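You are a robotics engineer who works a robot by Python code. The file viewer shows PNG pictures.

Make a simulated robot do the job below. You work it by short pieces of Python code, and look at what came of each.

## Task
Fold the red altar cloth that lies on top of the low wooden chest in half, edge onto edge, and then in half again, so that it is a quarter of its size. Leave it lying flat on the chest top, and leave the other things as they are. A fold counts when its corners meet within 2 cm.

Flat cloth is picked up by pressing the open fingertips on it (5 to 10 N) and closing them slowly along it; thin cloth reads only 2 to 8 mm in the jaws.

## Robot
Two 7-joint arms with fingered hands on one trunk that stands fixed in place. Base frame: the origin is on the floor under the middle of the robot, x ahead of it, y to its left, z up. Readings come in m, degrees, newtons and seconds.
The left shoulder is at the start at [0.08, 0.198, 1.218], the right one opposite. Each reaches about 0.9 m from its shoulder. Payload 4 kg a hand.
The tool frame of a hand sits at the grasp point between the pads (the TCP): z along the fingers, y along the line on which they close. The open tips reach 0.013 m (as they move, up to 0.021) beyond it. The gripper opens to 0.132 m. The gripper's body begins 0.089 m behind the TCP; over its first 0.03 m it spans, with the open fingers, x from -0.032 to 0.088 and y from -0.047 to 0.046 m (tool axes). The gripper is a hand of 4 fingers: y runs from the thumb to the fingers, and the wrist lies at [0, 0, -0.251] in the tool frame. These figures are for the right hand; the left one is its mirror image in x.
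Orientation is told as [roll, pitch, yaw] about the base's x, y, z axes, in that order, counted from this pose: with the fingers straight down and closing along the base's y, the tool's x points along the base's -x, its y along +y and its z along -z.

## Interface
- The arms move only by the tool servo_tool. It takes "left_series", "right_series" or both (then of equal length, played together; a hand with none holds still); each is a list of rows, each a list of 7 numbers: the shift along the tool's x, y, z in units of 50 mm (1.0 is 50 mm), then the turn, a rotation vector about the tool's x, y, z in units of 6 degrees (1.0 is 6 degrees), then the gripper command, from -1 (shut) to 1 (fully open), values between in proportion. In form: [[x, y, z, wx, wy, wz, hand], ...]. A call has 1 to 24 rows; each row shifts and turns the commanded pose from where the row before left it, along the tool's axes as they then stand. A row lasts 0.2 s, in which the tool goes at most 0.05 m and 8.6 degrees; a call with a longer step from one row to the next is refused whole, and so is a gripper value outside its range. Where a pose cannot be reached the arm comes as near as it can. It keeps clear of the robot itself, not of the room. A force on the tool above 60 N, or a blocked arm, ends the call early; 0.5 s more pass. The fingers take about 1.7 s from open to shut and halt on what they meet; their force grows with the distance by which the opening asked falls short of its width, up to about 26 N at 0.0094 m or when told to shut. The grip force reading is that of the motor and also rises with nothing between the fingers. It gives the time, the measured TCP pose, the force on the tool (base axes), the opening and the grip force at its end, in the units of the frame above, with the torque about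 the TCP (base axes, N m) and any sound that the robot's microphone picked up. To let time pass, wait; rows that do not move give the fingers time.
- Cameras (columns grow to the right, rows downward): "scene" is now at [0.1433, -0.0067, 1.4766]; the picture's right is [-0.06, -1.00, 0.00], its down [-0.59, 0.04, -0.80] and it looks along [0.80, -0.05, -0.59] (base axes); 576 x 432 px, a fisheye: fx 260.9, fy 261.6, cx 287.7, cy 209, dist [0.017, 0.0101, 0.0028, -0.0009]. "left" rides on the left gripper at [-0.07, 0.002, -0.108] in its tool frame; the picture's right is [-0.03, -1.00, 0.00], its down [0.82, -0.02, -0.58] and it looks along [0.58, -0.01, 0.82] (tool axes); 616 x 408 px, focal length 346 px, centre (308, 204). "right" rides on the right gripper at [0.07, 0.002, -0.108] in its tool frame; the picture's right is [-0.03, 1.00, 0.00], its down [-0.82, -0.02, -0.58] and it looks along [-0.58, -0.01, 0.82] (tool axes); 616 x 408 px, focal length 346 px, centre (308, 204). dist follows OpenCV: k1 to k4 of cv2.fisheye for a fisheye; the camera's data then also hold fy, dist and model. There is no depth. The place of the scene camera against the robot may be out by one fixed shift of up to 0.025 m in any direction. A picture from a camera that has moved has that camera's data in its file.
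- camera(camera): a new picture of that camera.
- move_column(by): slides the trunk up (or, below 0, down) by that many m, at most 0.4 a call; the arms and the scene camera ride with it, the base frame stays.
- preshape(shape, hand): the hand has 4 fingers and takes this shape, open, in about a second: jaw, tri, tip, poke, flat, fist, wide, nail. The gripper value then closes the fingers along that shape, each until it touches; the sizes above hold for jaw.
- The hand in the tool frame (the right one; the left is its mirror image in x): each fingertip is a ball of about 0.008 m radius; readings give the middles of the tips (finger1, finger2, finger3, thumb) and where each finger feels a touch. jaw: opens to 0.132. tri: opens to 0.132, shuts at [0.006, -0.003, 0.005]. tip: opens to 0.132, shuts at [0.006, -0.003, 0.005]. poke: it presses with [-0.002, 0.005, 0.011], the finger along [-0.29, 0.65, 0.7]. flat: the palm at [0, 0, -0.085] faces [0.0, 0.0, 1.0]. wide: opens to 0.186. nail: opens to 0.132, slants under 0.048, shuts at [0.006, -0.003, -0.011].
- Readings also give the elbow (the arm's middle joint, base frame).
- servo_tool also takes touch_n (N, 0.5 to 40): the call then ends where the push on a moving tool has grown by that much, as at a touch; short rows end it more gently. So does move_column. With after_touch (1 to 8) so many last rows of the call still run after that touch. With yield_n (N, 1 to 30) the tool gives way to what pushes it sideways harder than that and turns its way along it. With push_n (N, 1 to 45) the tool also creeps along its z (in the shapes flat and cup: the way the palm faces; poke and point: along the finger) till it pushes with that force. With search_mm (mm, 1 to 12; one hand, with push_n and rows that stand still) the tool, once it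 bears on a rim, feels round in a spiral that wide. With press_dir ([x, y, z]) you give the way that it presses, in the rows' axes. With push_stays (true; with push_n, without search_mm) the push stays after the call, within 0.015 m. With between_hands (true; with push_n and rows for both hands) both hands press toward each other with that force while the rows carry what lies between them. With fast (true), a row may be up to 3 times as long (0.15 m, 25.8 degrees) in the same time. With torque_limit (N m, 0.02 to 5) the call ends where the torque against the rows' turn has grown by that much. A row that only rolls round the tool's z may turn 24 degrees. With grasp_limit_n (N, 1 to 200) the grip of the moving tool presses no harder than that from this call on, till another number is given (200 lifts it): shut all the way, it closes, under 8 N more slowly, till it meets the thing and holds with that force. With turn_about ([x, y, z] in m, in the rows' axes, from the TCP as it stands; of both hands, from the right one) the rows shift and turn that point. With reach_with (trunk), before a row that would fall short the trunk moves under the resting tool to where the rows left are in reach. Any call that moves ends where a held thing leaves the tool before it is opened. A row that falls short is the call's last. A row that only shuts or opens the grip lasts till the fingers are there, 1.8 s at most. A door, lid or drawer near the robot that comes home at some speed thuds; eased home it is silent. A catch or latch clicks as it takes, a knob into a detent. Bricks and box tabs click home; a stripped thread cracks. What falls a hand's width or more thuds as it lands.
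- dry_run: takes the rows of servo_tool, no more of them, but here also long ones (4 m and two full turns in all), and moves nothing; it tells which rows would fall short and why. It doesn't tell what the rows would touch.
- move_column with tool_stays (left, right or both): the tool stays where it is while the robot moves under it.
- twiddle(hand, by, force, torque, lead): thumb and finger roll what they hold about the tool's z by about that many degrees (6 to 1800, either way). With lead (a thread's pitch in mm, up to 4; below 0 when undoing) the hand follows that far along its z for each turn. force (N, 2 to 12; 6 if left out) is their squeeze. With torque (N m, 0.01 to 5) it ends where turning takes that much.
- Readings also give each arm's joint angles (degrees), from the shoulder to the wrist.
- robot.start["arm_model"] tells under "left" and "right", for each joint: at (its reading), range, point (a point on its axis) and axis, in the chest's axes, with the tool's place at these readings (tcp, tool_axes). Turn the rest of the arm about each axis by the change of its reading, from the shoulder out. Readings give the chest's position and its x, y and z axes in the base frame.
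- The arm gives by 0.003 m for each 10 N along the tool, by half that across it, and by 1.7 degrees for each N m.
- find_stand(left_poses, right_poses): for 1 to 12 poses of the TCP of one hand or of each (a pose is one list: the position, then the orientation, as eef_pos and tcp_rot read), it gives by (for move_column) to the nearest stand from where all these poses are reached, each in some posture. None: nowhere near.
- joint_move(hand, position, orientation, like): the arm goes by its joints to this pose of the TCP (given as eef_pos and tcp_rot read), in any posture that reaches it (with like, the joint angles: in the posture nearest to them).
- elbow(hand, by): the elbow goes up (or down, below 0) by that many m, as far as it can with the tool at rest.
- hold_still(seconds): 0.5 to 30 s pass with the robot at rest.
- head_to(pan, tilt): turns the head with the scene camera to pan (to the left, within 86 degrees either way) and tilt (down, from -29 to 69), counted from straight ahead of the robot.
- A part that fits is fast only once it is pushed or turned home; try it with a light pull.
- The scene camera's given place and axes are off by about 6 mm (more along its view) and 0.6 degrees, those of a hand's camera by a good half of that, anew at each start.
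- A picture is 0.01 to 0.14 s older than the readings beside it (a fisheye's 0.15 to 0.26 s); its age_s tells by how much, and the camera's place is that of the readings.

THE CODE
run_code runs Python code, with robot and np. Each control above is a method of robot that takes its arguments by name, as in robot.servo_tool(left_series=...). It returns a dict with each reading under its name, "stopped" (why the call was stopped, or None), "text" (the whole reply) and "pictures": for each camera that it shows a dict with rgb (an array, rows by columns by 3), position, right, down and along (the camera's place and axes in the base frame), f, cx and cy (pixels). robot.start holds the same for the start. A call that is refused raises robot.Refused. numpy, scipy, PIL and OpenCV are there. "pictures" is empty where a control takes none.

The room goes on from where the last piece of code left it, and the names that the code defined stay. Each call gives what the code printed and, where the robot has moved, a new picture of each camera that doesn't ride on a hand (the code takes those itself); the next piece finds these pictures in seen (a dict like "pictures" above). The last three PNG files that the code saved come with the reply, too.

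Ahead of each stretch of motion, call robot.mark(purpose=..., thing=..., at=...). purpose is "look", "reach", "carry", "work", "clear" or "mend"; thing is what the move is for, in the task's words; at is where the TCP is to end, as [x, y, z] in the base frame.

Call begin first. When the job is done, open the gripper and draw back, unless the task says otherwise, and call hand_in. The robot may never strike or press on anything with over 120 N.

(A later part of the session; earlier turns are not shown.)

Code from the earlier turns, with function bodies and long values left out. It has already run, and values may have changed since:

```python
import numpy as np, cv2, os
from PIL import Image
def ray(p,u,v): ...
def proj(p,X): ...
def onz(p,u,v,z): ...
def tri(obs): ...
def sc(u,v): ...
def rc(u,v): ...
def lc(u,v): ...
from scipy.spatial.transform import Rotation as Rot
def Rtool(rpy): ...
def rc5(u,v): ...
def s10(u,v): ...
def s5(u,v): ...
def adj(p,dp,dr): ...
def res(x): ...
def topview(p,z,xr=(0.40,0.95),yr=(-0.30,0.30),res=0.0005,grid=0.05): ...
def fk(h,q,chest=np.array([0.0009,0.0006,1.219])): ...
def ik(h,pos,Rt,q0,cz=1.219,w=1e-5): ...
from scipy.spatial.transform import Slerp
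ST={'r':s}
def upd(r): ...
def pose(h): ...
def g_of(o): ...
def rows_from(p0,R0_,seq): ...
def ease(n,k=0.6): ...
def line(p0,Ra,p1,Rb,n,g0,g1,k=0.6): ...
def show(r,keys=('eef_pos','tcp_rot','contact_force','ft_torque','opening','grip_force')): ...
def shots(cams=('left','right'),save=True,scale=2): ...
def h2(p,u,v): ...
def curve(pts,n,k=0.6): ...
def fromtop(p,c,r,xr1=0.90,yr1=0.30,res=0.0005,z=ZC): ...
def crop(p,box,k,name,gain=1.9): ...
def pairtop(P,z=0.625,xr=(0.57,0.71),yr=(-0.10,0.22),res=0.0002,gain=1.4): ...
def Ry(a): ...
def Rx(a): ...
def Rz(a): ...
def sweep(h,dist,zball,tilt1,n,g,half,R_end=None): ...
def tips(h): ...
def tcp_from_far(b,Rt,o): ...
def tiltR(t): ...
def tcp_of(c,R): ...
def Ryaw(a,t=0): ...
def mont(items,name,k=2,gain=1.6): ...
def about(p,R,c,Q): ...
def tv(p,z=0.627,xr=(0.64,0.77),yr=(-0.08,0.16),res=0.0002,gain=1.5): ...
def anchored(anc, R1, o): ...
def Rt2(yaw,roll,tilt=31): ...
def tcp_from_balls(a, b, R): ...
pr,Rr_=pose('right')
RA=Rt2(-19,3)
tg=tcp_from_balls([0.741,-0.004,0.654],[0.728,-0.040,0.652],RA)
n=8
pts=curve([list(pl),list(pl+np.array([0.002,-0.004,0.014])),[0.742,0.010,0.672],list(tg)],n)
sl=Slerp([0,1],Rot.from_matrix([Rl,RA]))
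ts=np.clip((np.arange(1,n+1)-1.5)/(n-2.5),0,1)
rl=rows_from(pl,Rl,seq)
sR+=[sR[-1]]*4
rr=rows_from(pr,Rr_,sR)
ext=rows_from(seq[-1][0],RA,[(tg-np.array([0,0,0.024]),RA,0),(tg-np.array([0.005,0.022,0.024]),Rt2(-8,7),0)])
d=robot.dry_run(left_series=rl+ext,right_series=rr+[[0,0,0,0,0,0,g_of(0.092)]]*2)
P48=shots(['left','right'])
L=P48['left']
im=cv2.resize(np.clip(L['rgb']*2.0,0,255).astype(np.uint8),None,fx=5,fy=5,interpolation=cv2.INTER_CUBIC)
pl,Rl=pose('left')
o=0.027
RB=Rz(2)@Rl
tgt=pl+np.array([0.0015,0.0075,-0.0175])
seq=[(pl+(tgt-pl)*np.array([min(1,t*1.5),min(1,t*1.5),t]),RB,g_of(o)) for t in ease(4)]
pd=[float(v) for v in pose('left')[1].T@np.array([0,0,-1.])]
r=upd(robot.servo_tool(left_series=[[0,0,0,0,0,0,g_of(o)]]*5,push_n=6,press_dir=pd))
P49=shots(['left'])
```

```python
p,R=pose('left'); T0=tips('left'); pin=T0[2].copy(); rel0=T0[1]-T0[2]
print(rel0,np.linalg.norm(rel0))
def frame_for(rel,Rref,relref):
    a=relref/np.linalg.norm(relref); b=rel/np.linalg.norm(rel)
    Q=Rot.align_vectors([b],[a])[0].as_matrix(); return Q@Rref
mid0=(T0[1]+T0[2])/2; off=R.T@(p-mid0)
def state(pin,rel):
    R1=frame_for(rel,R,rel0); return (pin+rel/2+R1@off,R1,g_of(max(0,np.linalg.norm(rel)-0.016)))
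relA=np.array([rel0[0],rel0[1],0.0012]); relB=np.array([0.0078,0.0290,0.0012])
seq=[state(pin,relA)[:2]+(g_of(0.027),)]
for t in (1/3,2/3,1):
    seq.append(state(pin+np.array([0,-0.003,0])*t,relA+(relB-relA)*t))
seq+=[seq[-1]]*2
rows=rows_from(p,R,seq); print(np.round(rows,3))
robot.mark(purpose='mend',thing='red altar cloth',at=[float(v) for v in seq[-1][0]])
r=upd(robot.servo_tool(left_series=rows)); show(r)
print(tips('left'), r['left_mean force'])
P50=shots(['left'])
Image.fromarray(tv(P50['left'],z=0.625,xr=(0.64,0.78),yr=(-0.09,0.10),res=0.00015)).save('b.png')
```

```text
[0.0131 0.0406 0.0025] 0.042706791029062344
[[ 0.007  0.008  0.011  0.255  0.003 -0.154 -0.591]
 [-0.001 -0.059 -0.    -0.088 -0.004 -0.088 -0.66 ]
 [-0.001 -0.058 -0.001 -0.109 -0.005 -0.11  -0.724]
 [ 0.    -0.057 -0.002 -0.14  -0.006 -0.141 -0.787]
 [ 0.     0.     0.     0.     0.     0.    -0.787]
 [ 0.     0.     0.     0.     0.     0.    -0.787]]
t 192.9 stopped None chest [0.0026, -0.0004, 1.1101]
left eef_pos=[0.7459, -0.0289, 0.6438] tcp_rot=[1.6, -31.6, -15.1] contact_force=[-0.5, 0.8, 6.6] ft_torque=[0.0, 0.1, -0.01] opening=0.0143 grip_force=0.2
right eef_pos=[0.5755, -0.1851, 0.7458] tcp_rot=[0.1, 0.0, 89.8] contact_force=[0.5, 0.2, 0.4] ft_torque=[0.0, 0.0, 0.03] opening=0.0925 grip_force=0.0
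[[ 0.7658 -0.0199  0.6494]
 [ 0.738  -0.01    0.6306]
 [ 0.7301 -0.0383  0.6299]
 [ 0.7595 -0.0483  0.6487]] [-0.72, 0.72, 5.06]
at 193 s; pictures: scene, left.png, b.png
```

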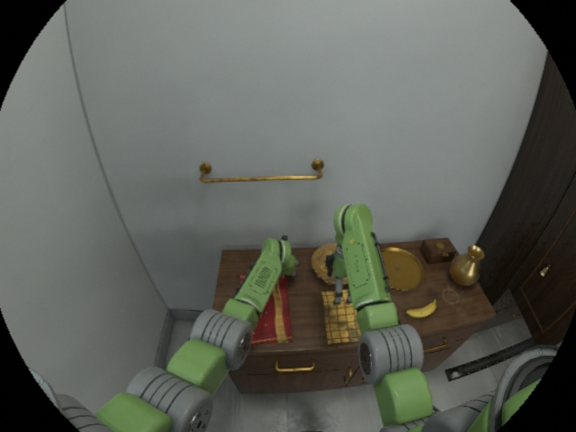

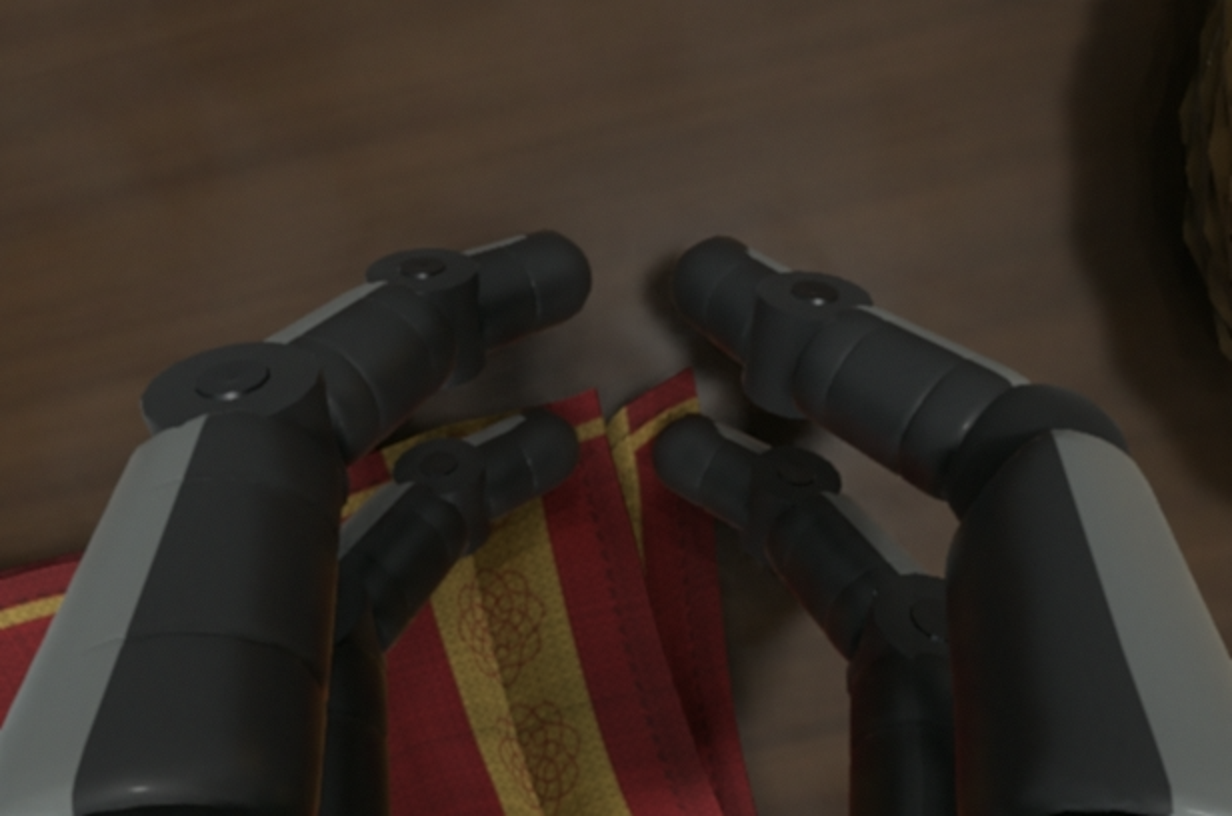

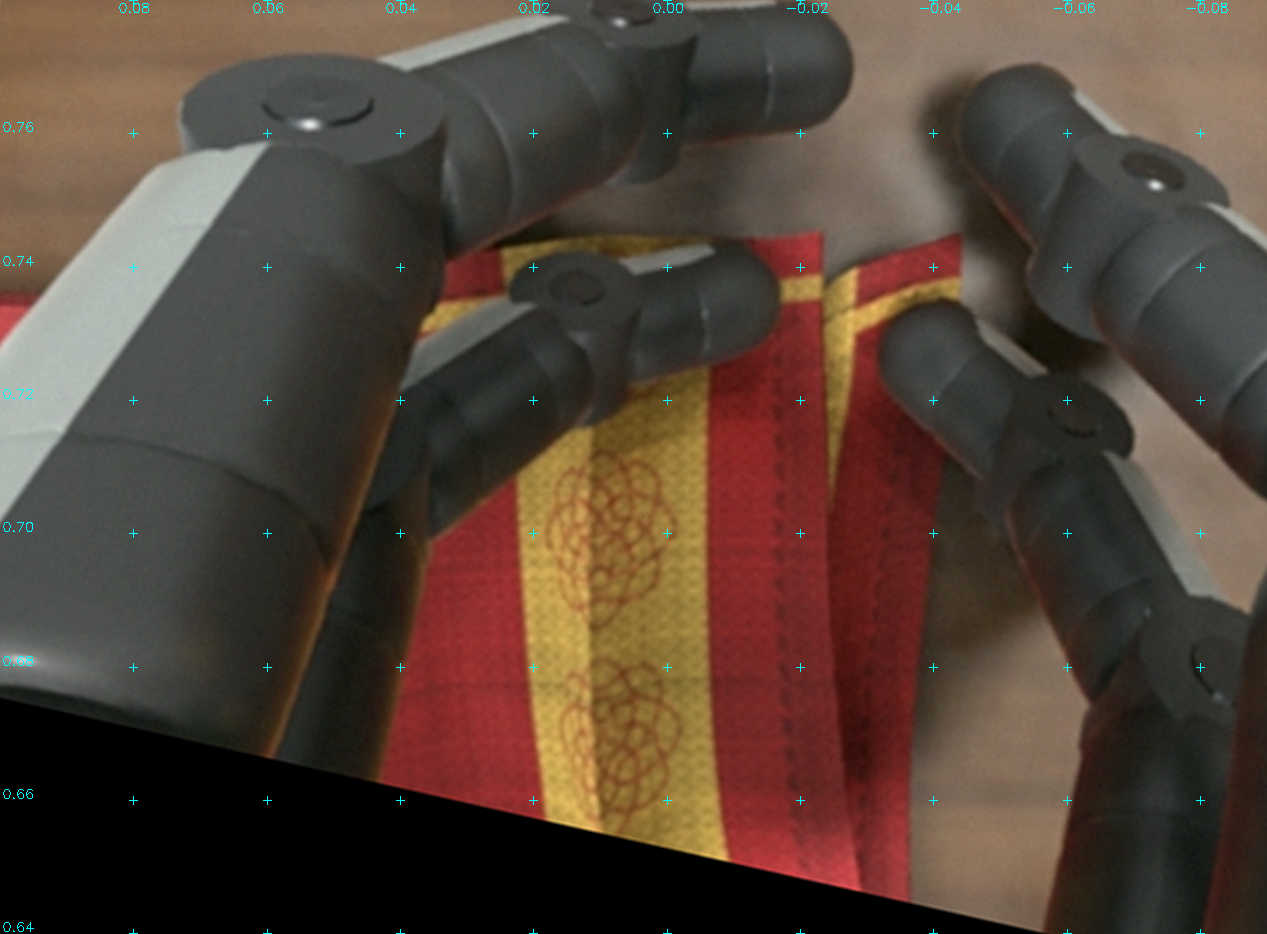

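```python
p,R=pose('left'); T0=tips('left'); pin=T0[2].copy(); rel0=T0[1]-T0[2]
mid0=(T0[1]+T0[2])/2; off=R.T@(p-mid0)
relB=np.array([0.0055,0.0178,0.0008])
seq=[]
for t in (1/3,2/3,1):
    seq.append(state(pin+np.array([0,-0.004,0])*t,rel0+(relB-rel0)*t))
seq+=[seq[-1]]*2
rows=rows_from(p,R,seq); print(np.round(rows,3))
r=upd(robot.servo_tool(left_series=rows)); show(r)
r=upd(robot.hold_still(seconds=3))
print(tips('left'), r.get('left_mean force'))
P51=shots(['left','right'])
Image.fromarray(tv(P51['left'],z=0.625,xr=(0.64,0.78),yr=(-0.09,0.10),res=0.00015)).save('b.png')
```

```text
[[-0.007 -0.065  0.003  0.    -0.001  0.075 -0.851]
 [-0.007 -0.065  0.003  0.    -0.001  0.1   -0.906]
 [-0.008 -0.067  0.003  0.    -0.001  0.138 -0.96 ]
 [ 0.     0.     0.     0.     0.     0.    -0.96 ]
 [ 0.     0.     0.     0.     0.     0.    -0.96 ]]
t 194.4 stopped None chest [0.0032, -0.0004, 1.11]
left eef_pos=[0.7427, -0.0373, 0.6423] tcp_rot=[3.1, -31.2, -17.7] contact_force=[-0.4, 0.8, 3.3] ft_torque=[0.04, 0.03, 0.0] opening=0.0079 grip_force=15.0
right eef_pos=[0.5757, -0.1849, 0.7457] tcp_rot=[0.1, 0.0, 89.8] contact_force=[0.8, -0.4, -0.5] ft_torque=[0.0, 0.01, 0.0] opening=0.0925 grip_force=0.2
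[[ 0.7616 -0.0347  0.6481]
 [ 0.7322 -0.0244  0.6298]
 [ 0.7272 -0.0415  0.6281]
 [ 0.7568 -0.0519  0.6473]] [-0.73, 1.72, 5.32]
at 197 s; pictures: scene, left.png, right.png, b.png
```

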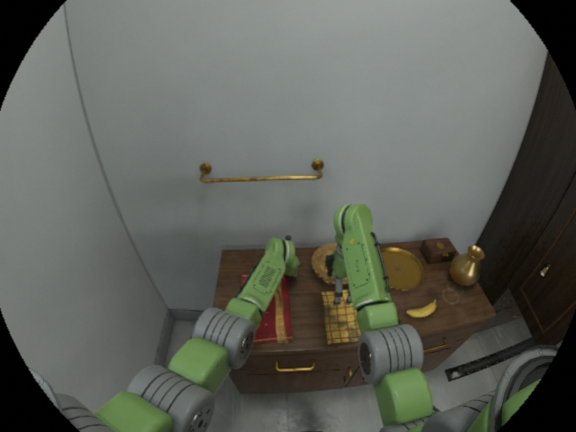

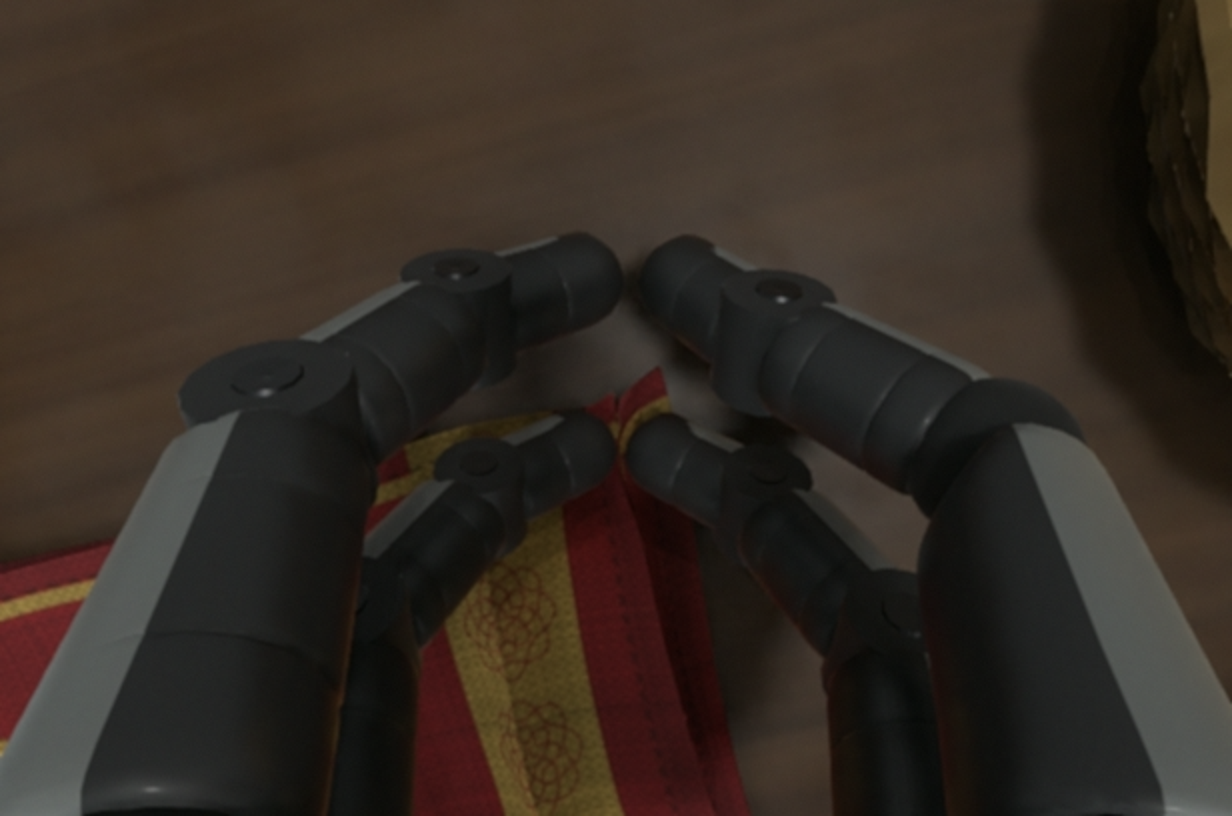

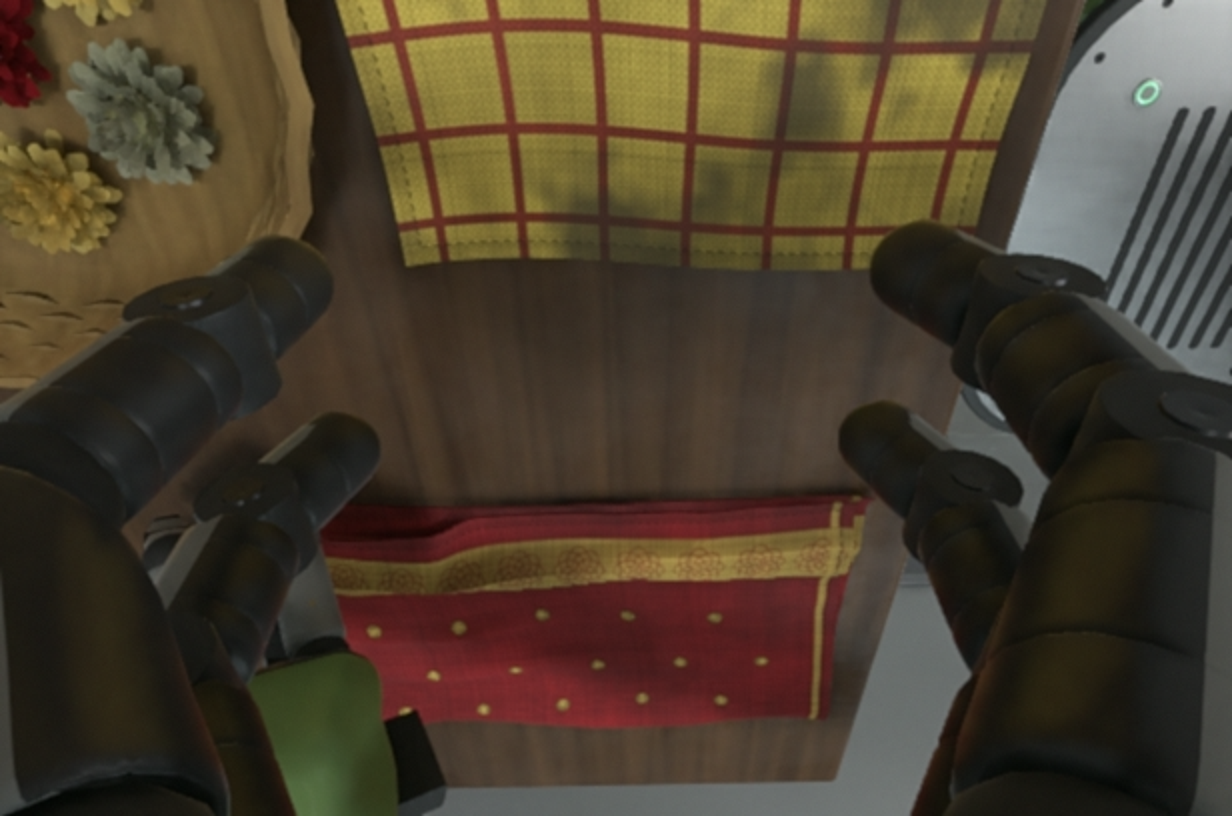

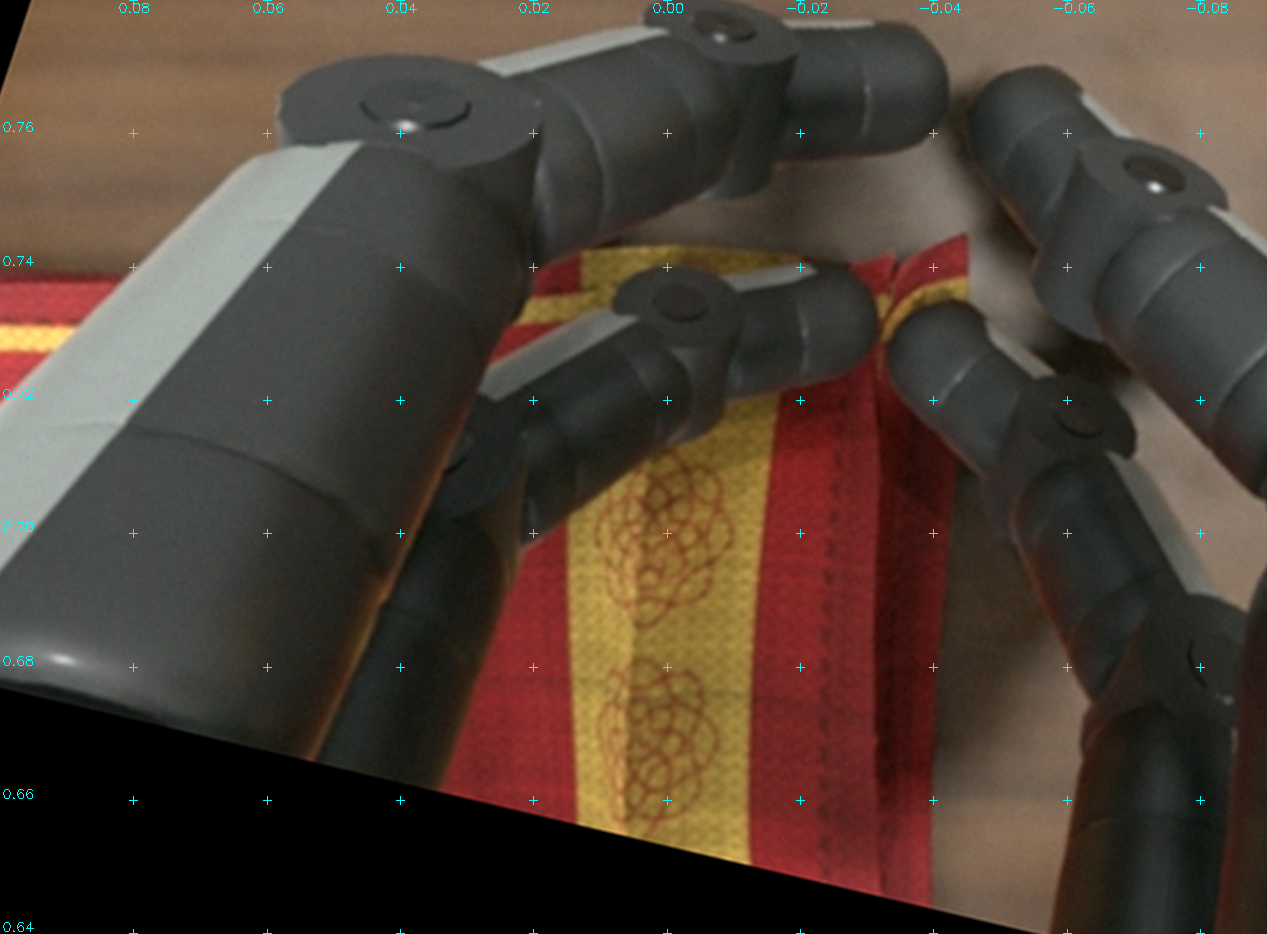

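```python
crop(P51['left'],(250,170,390,408),6,'a.png',gain=3.2)
crop(P51['right'],(150,235,330,320),8,'c.png',gain=2.8)
print(ST['r']['text'][:700])
```

```text
time_s: 197.4
left_eef_pos: [0.7421, -0.038, 0.6427]
left_tcp_rot: [3.1, -31.2, -17.7]
left_contact_force: [-2.2, 1.4, 7.6]
left_mean force: [-0.73, 1.72, 5.32]
left_ft_torque: [0.04, 0.19, -0.01]
left_opening: 0.0025
left_grip_force: 0.1
left_shape: jaw
left_fingertips: [[-0.0178, 0.0088, 0.005], [0.0183, 0.0097, 0.0045], [0.0188, -0.0082, 0.0052], [-0.018, -0.0091, 0.005]]
left_touch: [-, [0.0232, 0.0085, 0.0141], [0.0229, -0.0065, 0.0138], -]
left_joint angles: [-21.3, 41.3, 16.6, 26.5, 156.8, 62.6, -100.0]
left_elbow: [0.3316, 0.0985, 0.9269]
right_eef_pos: [0.5755, -0.1849, 0.7459]
right_tcp_rot: [0.1, 0.0, 89.8]
right_contact_force: [0.1, -0.1, 1.6]
right_mean force: [-0.03, -0.09, -0.
at 197 s; pictures: a.png, c.png
```

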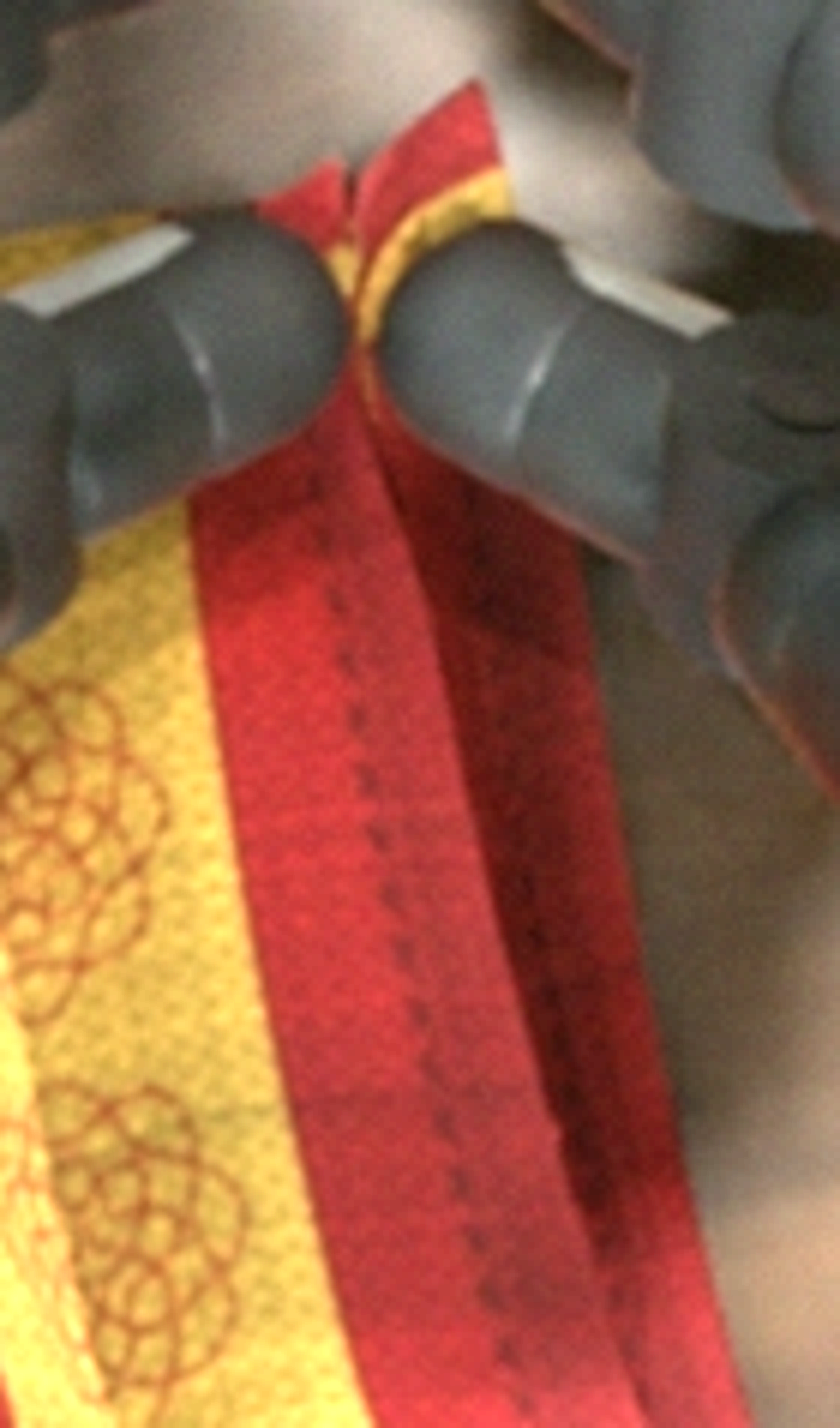

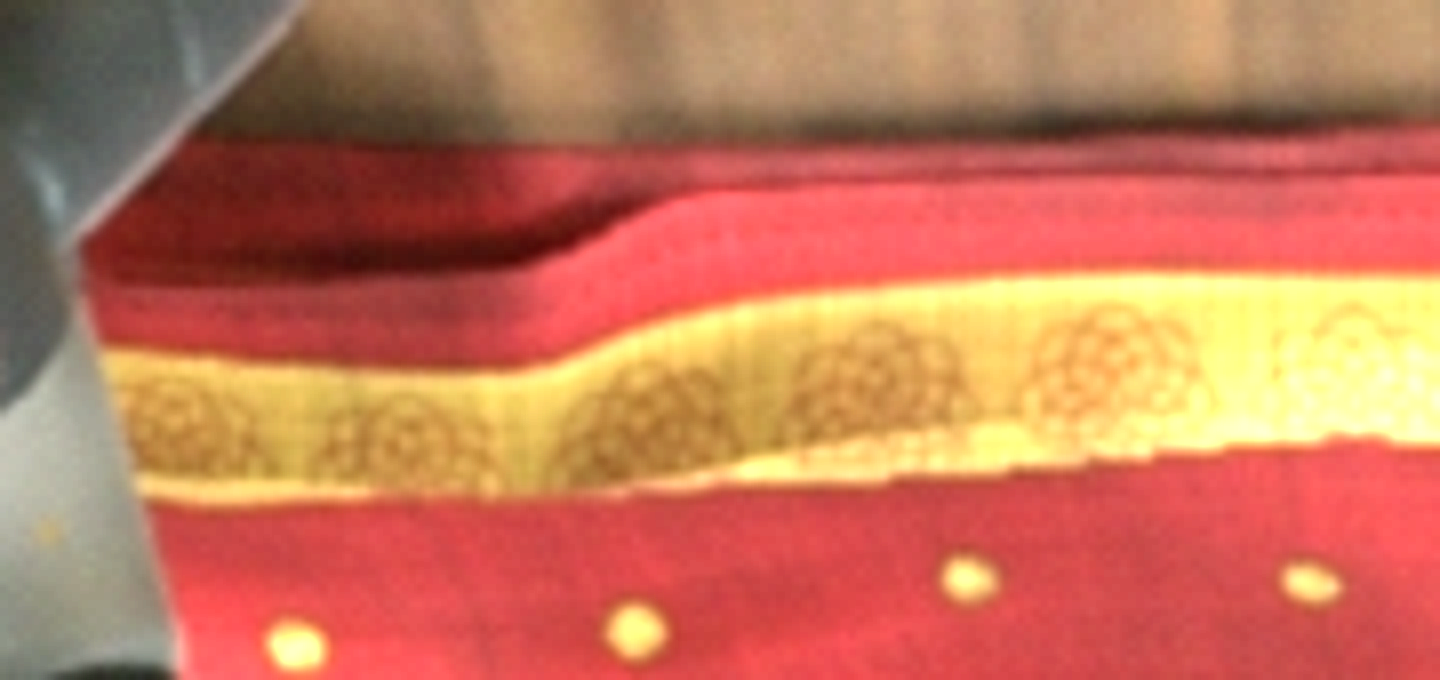

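```python
r=upd(robot.hold_still(seconds=4))
p,R=pose('left'); seq=[]; q=p.copy(); g0=g_of(0.0026)
for dz,o in [(0.002,0.0026),(0.004,0.0026),(0.006,0.0026),(0.009,0.008),(0.012,0.02),(0.012,0.032),(0.008,0.044),(0.003,0.054)]:
    q=q+np.array([-dz*0.5 if dz>0.008 else 0,dz*0.8 if dz>0.007 else 0,dz]); seq.append((q.copy(),R,g_of(o)))
robot.mark(purpose='clear',thing='red altar cloth',at=[float(v) for v in q])
r=upd(robot.servo_tool(left_series=rows_from(p,R,seq))); show(r)
P52=shots(['left','right'])
Image.fromarray(tv(P52['left'],z=0.625,xr=(0.62,0.78),yr=(-0.09,0.16),res=0.0002)).save('b.png')
```

```text
t 203.5 stopped None chest [0.0033, -0.0004, 1.1095]
left eef_pos=[0.7264, -0.0055, 0.6955] tcp_rot=[2.9, -31.1, -17.5] contact_force=[0.6, -0.6, 1.0] ft_torque=[0.01, -0.01, -0.01] opening=0.0513 grip_force=0.0
right eef_pos=[0.576, -0.1851, 0.7455] tcp_rot=[0.2, 0.0, 89.8] contact_force=[-0.5, -0.1, -0.3] ft_torque=[0.01, 0.01, 0.0] opening=0.0925 grip_force=0.1
at 203 s; pictures: scene, left.png, right.png, b.png
```

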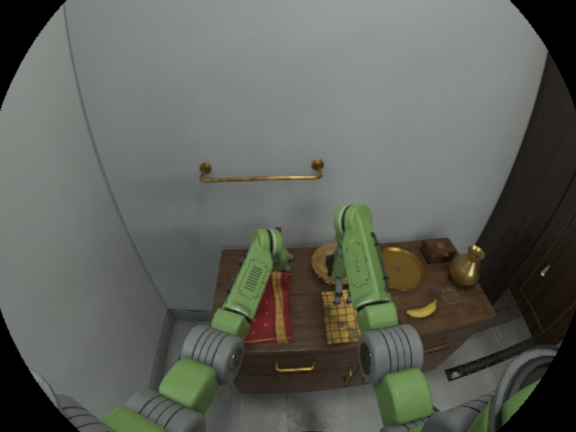

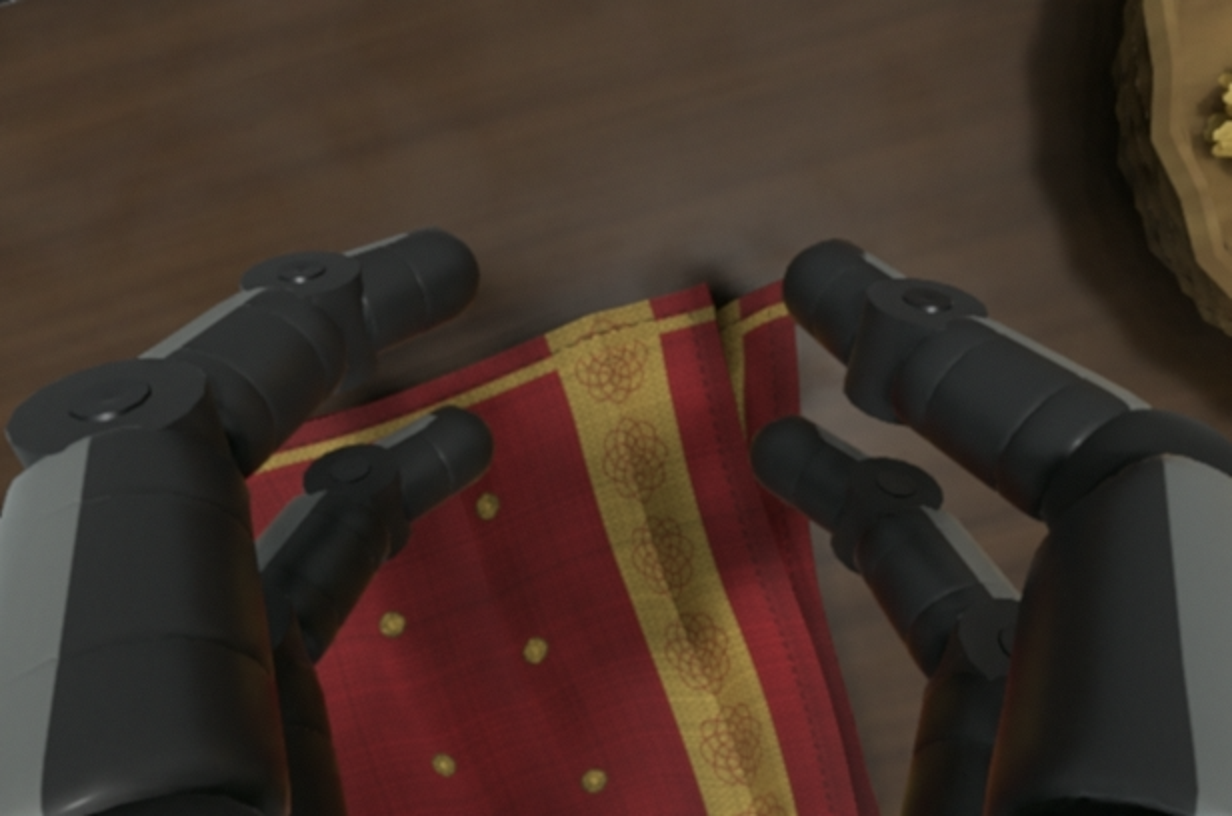

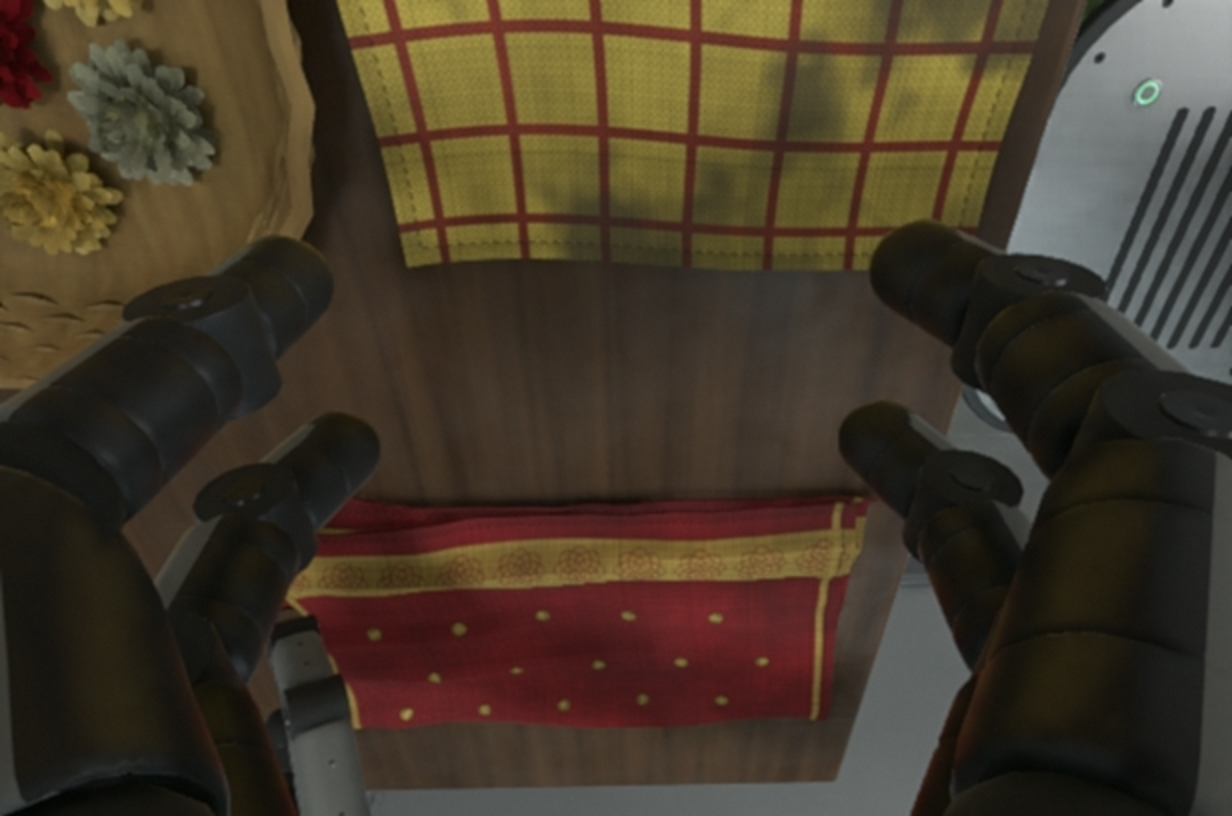

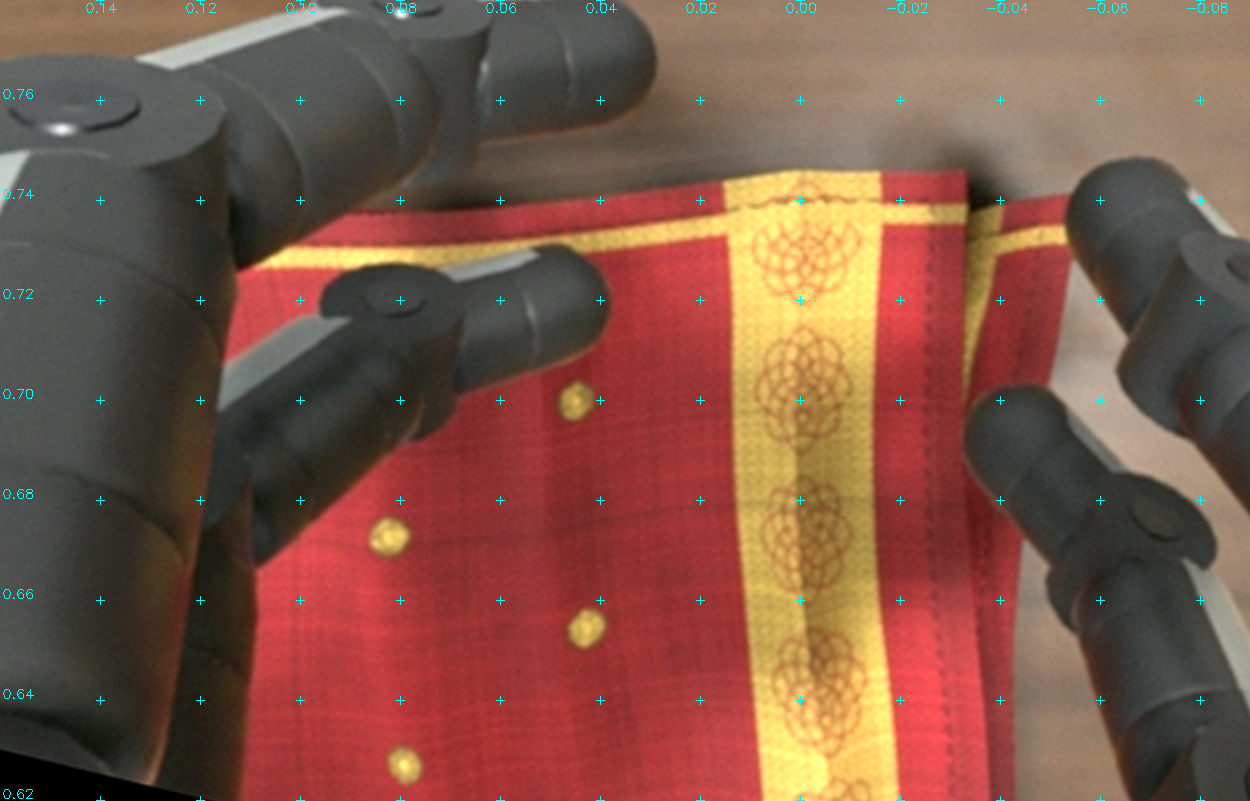

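```python
t1=topview(P48['right'],0.628,xr=(0.44,0.78),yr=(-0.08,0.18),res=0.0004,grid=0.02)
t2=topview(P52['right'],0.628,xr=(0.44,0.78),yr=(-0.08,0.18),res=0.0004,grid=0.02)
Image.fromarray(np.hstack([t1,t2])).point(lambda v:min(255,int(v*1.5))).save('b.png')
crop(P52['right'],(135,235,315,375),7,'c.png',gain=2.8)
crop(P52['left'],(250,120,430,330),6,'a.png',gain=2.6)
for nm,(a,b) in {'up corner':((564,384),(708,284)),'up corner2':((538,386),(708,284))}.items(): pass
print(tri([h2(P52['left'],487,506),h2(P52['right'],374,635)]),tri([h2(P52['left'],535,651),h2(P52['right'],459,630)]))
```

```text
(array([0.7031, 0.0413, 0.6317]), [0.0028, 0.0028]) (array([0.6593, 0.0392, 0.6317]), [0.0029, 0.0029])
at 203 s; pictures: b.png, c.png, a.png
```

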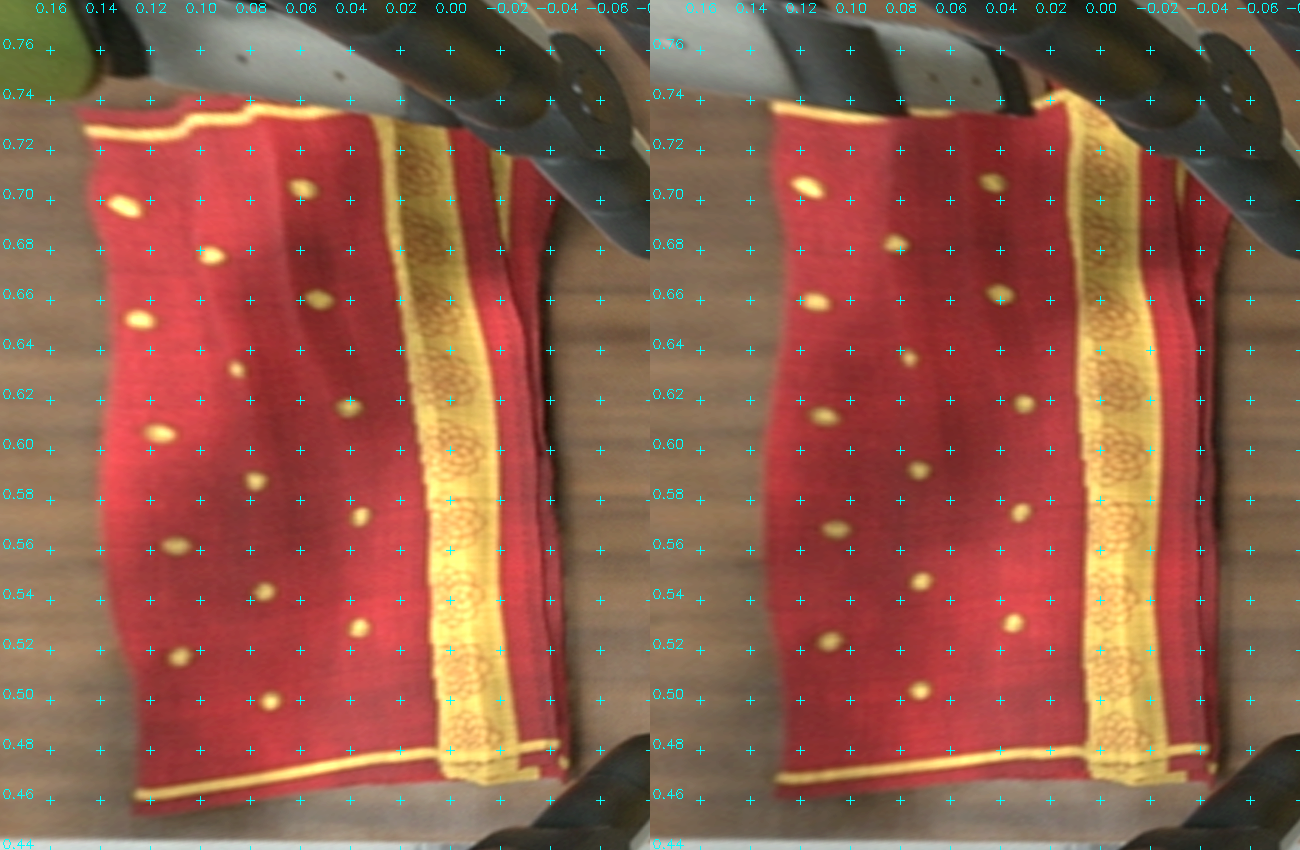

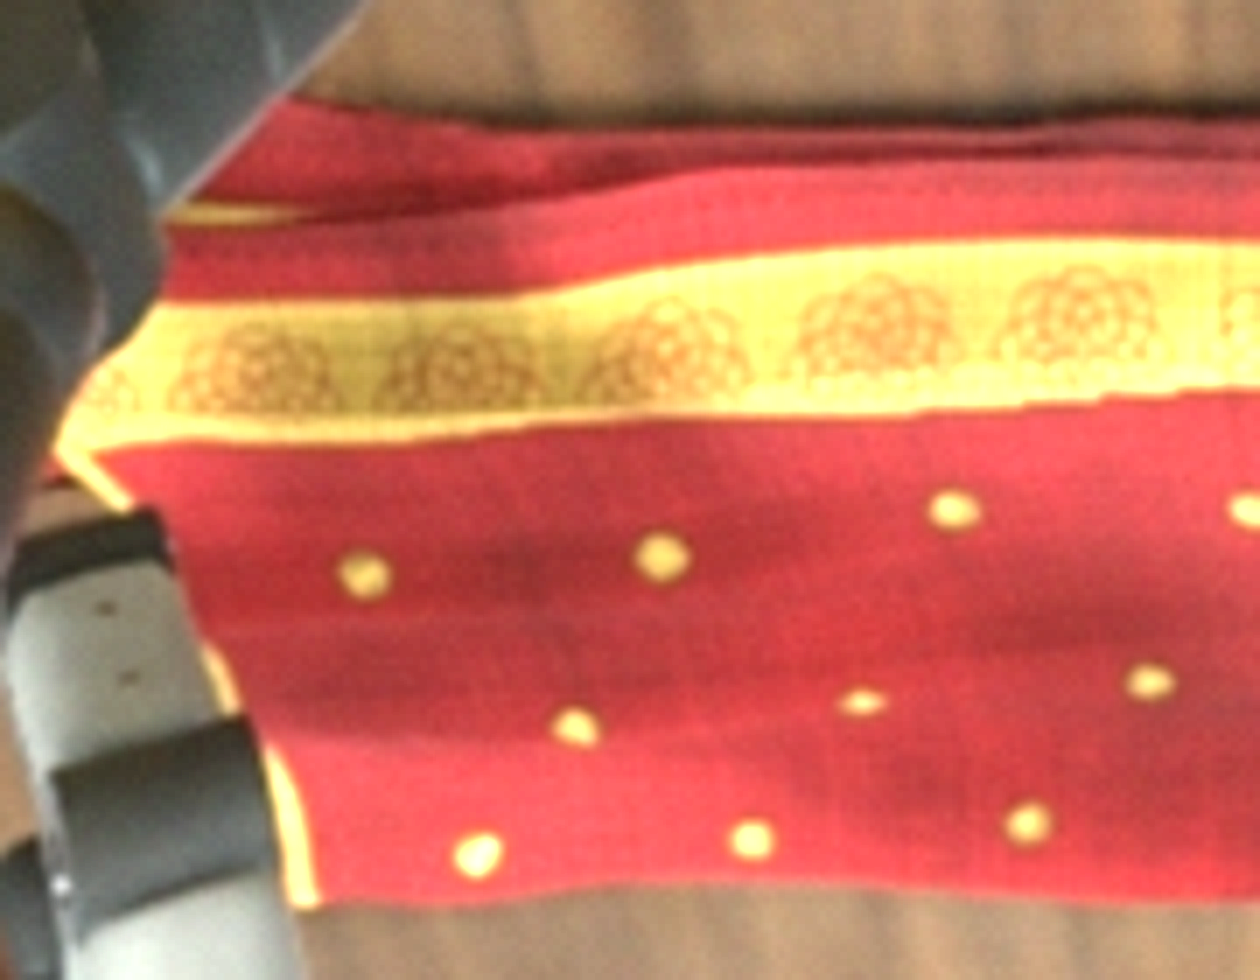

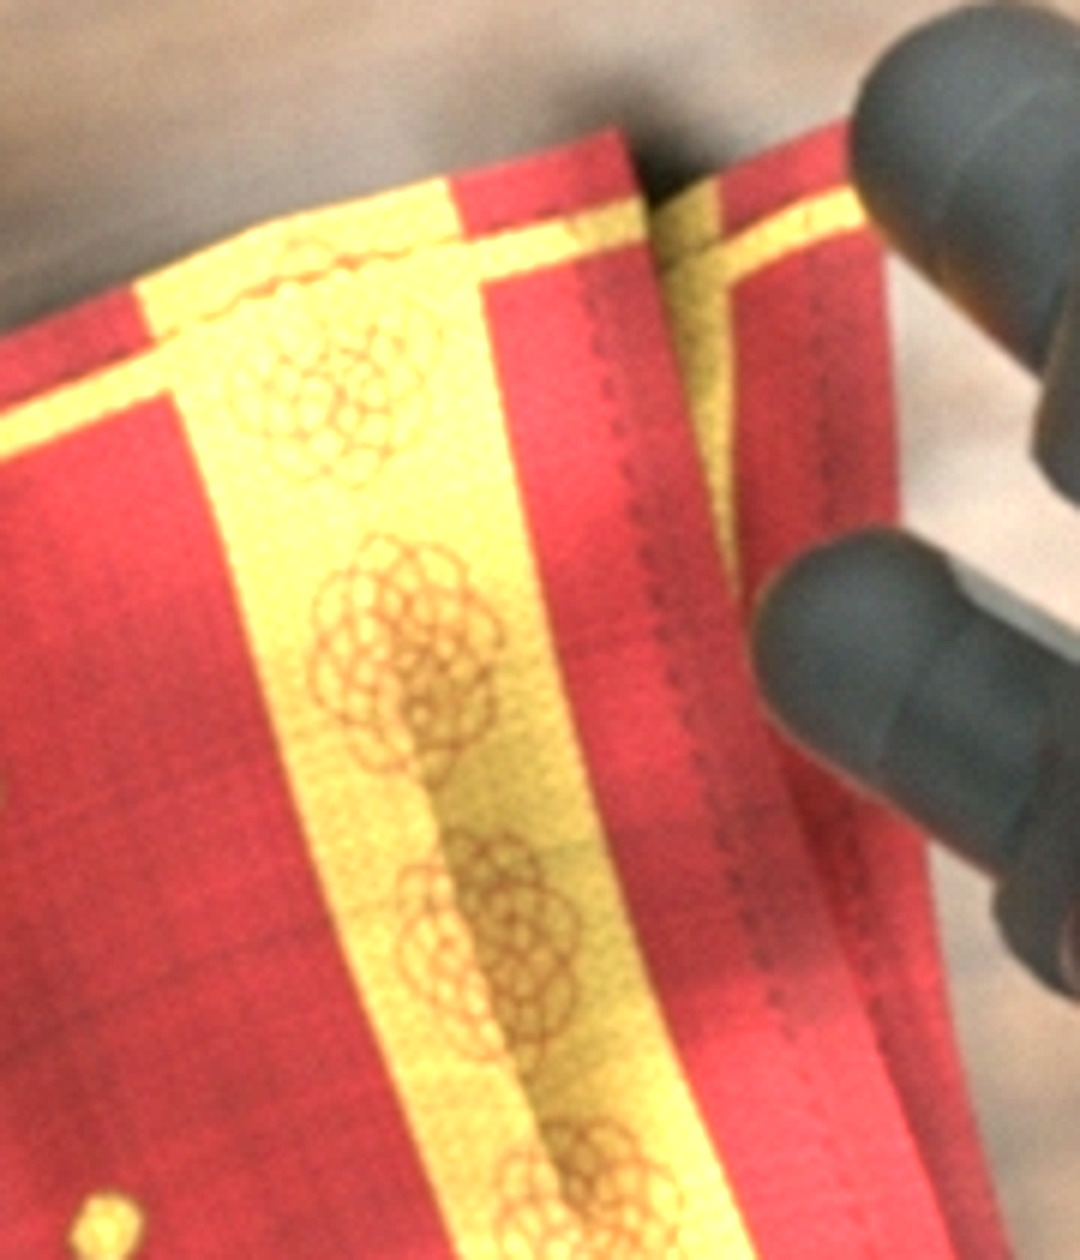

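```python
pl,Rl=pose('left'); pr,Rr_=pose('right')
RP=Rt2(-28,-5,30); oP=0.004
def tcp_pin(b,R,o): return np.array(b)-R@np.array([0.018,o/2+0.008,0.005])
RD=Rx(30)@Rtool([0,0,90])
def tcp_drag(b,R): return np.array(b)-R@np.array([0.018,0,0.005])
tl_=tcp_pin([0.7295,-0.044,0.648],RP,oP); tr_=tcp_drag([0.512,-0.030,0.655],RD); print(tl_,tr_)
n=9
sL=line(pl,Rl,tl_,RP,6,g_of(0.054),g_of(oP)); sL+=[sL[-1]]*(n-6)
pts=curve([list(pr),[0.54,-0.11,0.725],list(tr_)],n)
sl=Slerp([0,1],Rot.from_matrix([Rr_,RD]))
sR=[(q,sl(min(1,(i+1)/6)).as_matrix(),g_of(0.092+(oP-0.092)*min(1,(i+1)/7))) for i,q in enumerate(pts)]
rl=rows_from(pl,Rl,sL); rr=rows_from(pr,Rr_,sR)
el=rows_from(tl_,RP,[(tl_-[0,0,0.02],RP,-0.9)]*2); er=rows_from(tr_,RD,[(tr_-[0,0,0.025],RD,-0.9),(tr_-[0.025,0,0.025],RD,-0.9)])
d=robot.dry_run(left_series=rl+el,right_series=rr+er); print(d['text'][:900])
assert d['text'].startswith('every row')
robot.mark(purpose='mend',thing='red altar cloth',at=[float(v) for v in tr_-[0,0,0.024]])
r=upd(robot.servo_tool(left_series=rl,right_series=rr)); show(r); print(tips('left'),tips('right'))
P53=shots(['left','right'])
a=tv(P53['left'],z=0.624,xr=(0.67,0.78),yr=(-0.09,0.10),res=0.0002); b=tv(P53['right'],z=0.624,xr=(0.44,0.57),yr=(-0.09,0.10),res=0.0002)
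Image.fromarray(np.vstack([a,b])).save('b.png')
```

```text
[ 0.7369 -0.0579  0.6622] [ 0.512  -0.0169  0.6683]
left hand would fall short: row 5, 6, 10 (row 5: joint 5 at its end (1 is at the shoulder); short by 0.011 m and 3.0 degrees; another posture of the arm reaches the last pose; with reach_with the robot looks for a place from which the rows are in reach)
left fingertips at the last pose, as now bent (base frame): [[0.769, -0.034, 0.644], [0.741, -0.021, 0.626], [0.709, -0.081, 0.632], [0.737, -0.094, 0.65]]
right fingertips at the last pose, as now bent (base frame): [[0.432, -0.031, 0.629], [0.432, 0.0, 0.647], [0.54, 0.001, 0.648], [0.54, -0.03, 0.63]]
Traceback (most recent call last):
  File "code94", line 15, in <module>
    assert d['text'].startswith('every row')
           ~~~~~~~~~~~~~~~~~~~~^^^^^^^^^^^^^
AssertionError
at 203 s; pictures: scene
```

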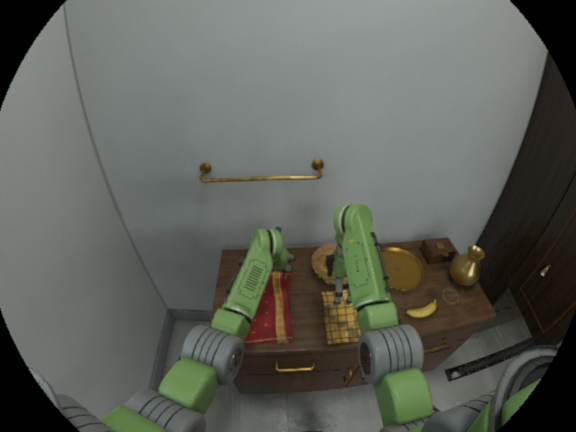

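```python
def plan(yaw,roll,tilt,lean):
    RP=Rt2(yaw,roll,tilt); RD=Rx(lean)@Rtool([0,0,90])
    tl_=tcp_pin([0.7295,-0.044,0.648],RP,oP); tr_=tcp_drag([0.512,-0.030,0.655],RD)
    sL=line(pl,Rl,tl_,RP,6,g_of(0.054),g_of(oP)); sL+=[sL[-1]]*(n-6)
    pts=curve([list(pr),[0.54,-0.11,0.725],list(tr_)],n)
    sl=Slerp([0,1],Rot.from_matrix([Rr_,RD]))
    sR=[(q,sl(min(1,(i+1)/6)).as_matrix(),g_of(0.092+(oP-0.092)*min(1,(i+1)/7))) for i,q in enumerate(pts)]
    rl=rows_from(pl,Rl,sL); rr=rows_from(pr,Rr_,sR)
    el=rows_from(tl_,RP,[(tl_-[0,0,0.02],RP,-0.9)]*2); er=rows_from(tr_,RD,[(tr_-[0,0,0.025],RD,-0.9),(tr_-[0.025,0,0.025],RD,-0.9)])
    d=robot.dry_run(left_series=rl+el,right_series=rr+er)
    return d['text'].split('\nleft fing')[0][:260],rl,rr,RP,RD,tl_,tr_
for a in [(-20,-4,30,30),(-18,-3,30,30),(-15,-4,31,33),(-20,-3,28,33)]:
    print(a,plan(*a)[0])
```

```text
(-20, -4, 30, 30) left hand would fall short: row 10 (row 10: joint 5 at its end (1 is at the shoulder); short by 0.017 m and 0.0 degrees; another posture of the arm reaches the last pose; with reach_with the robot looks for a place from which the rows are in reach)
(-18, -3, 30, 30) every row is in reach
(-15, -4, 31, 33) right hand would fall short: row 10 (row 10: joint 3, 5 at its end (1 is at the shoulder); short by 0.026 m and 1.0 degrees; another posture of the arm reaches the last pose; with reach_with the robot looks for a place from which the rows are in reach)
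(-20, -3, 28, 33) left hand would fall short: row 10 (row 10: joint 5 at its end (1 is at the shoulder); short by 0.005 m and 0.0 degrees; another posture of the arm reaches the last pose; with reach_with the robot looks for a place from which the rows are in reach)
right hand
at 203 s; pictures: scene
```

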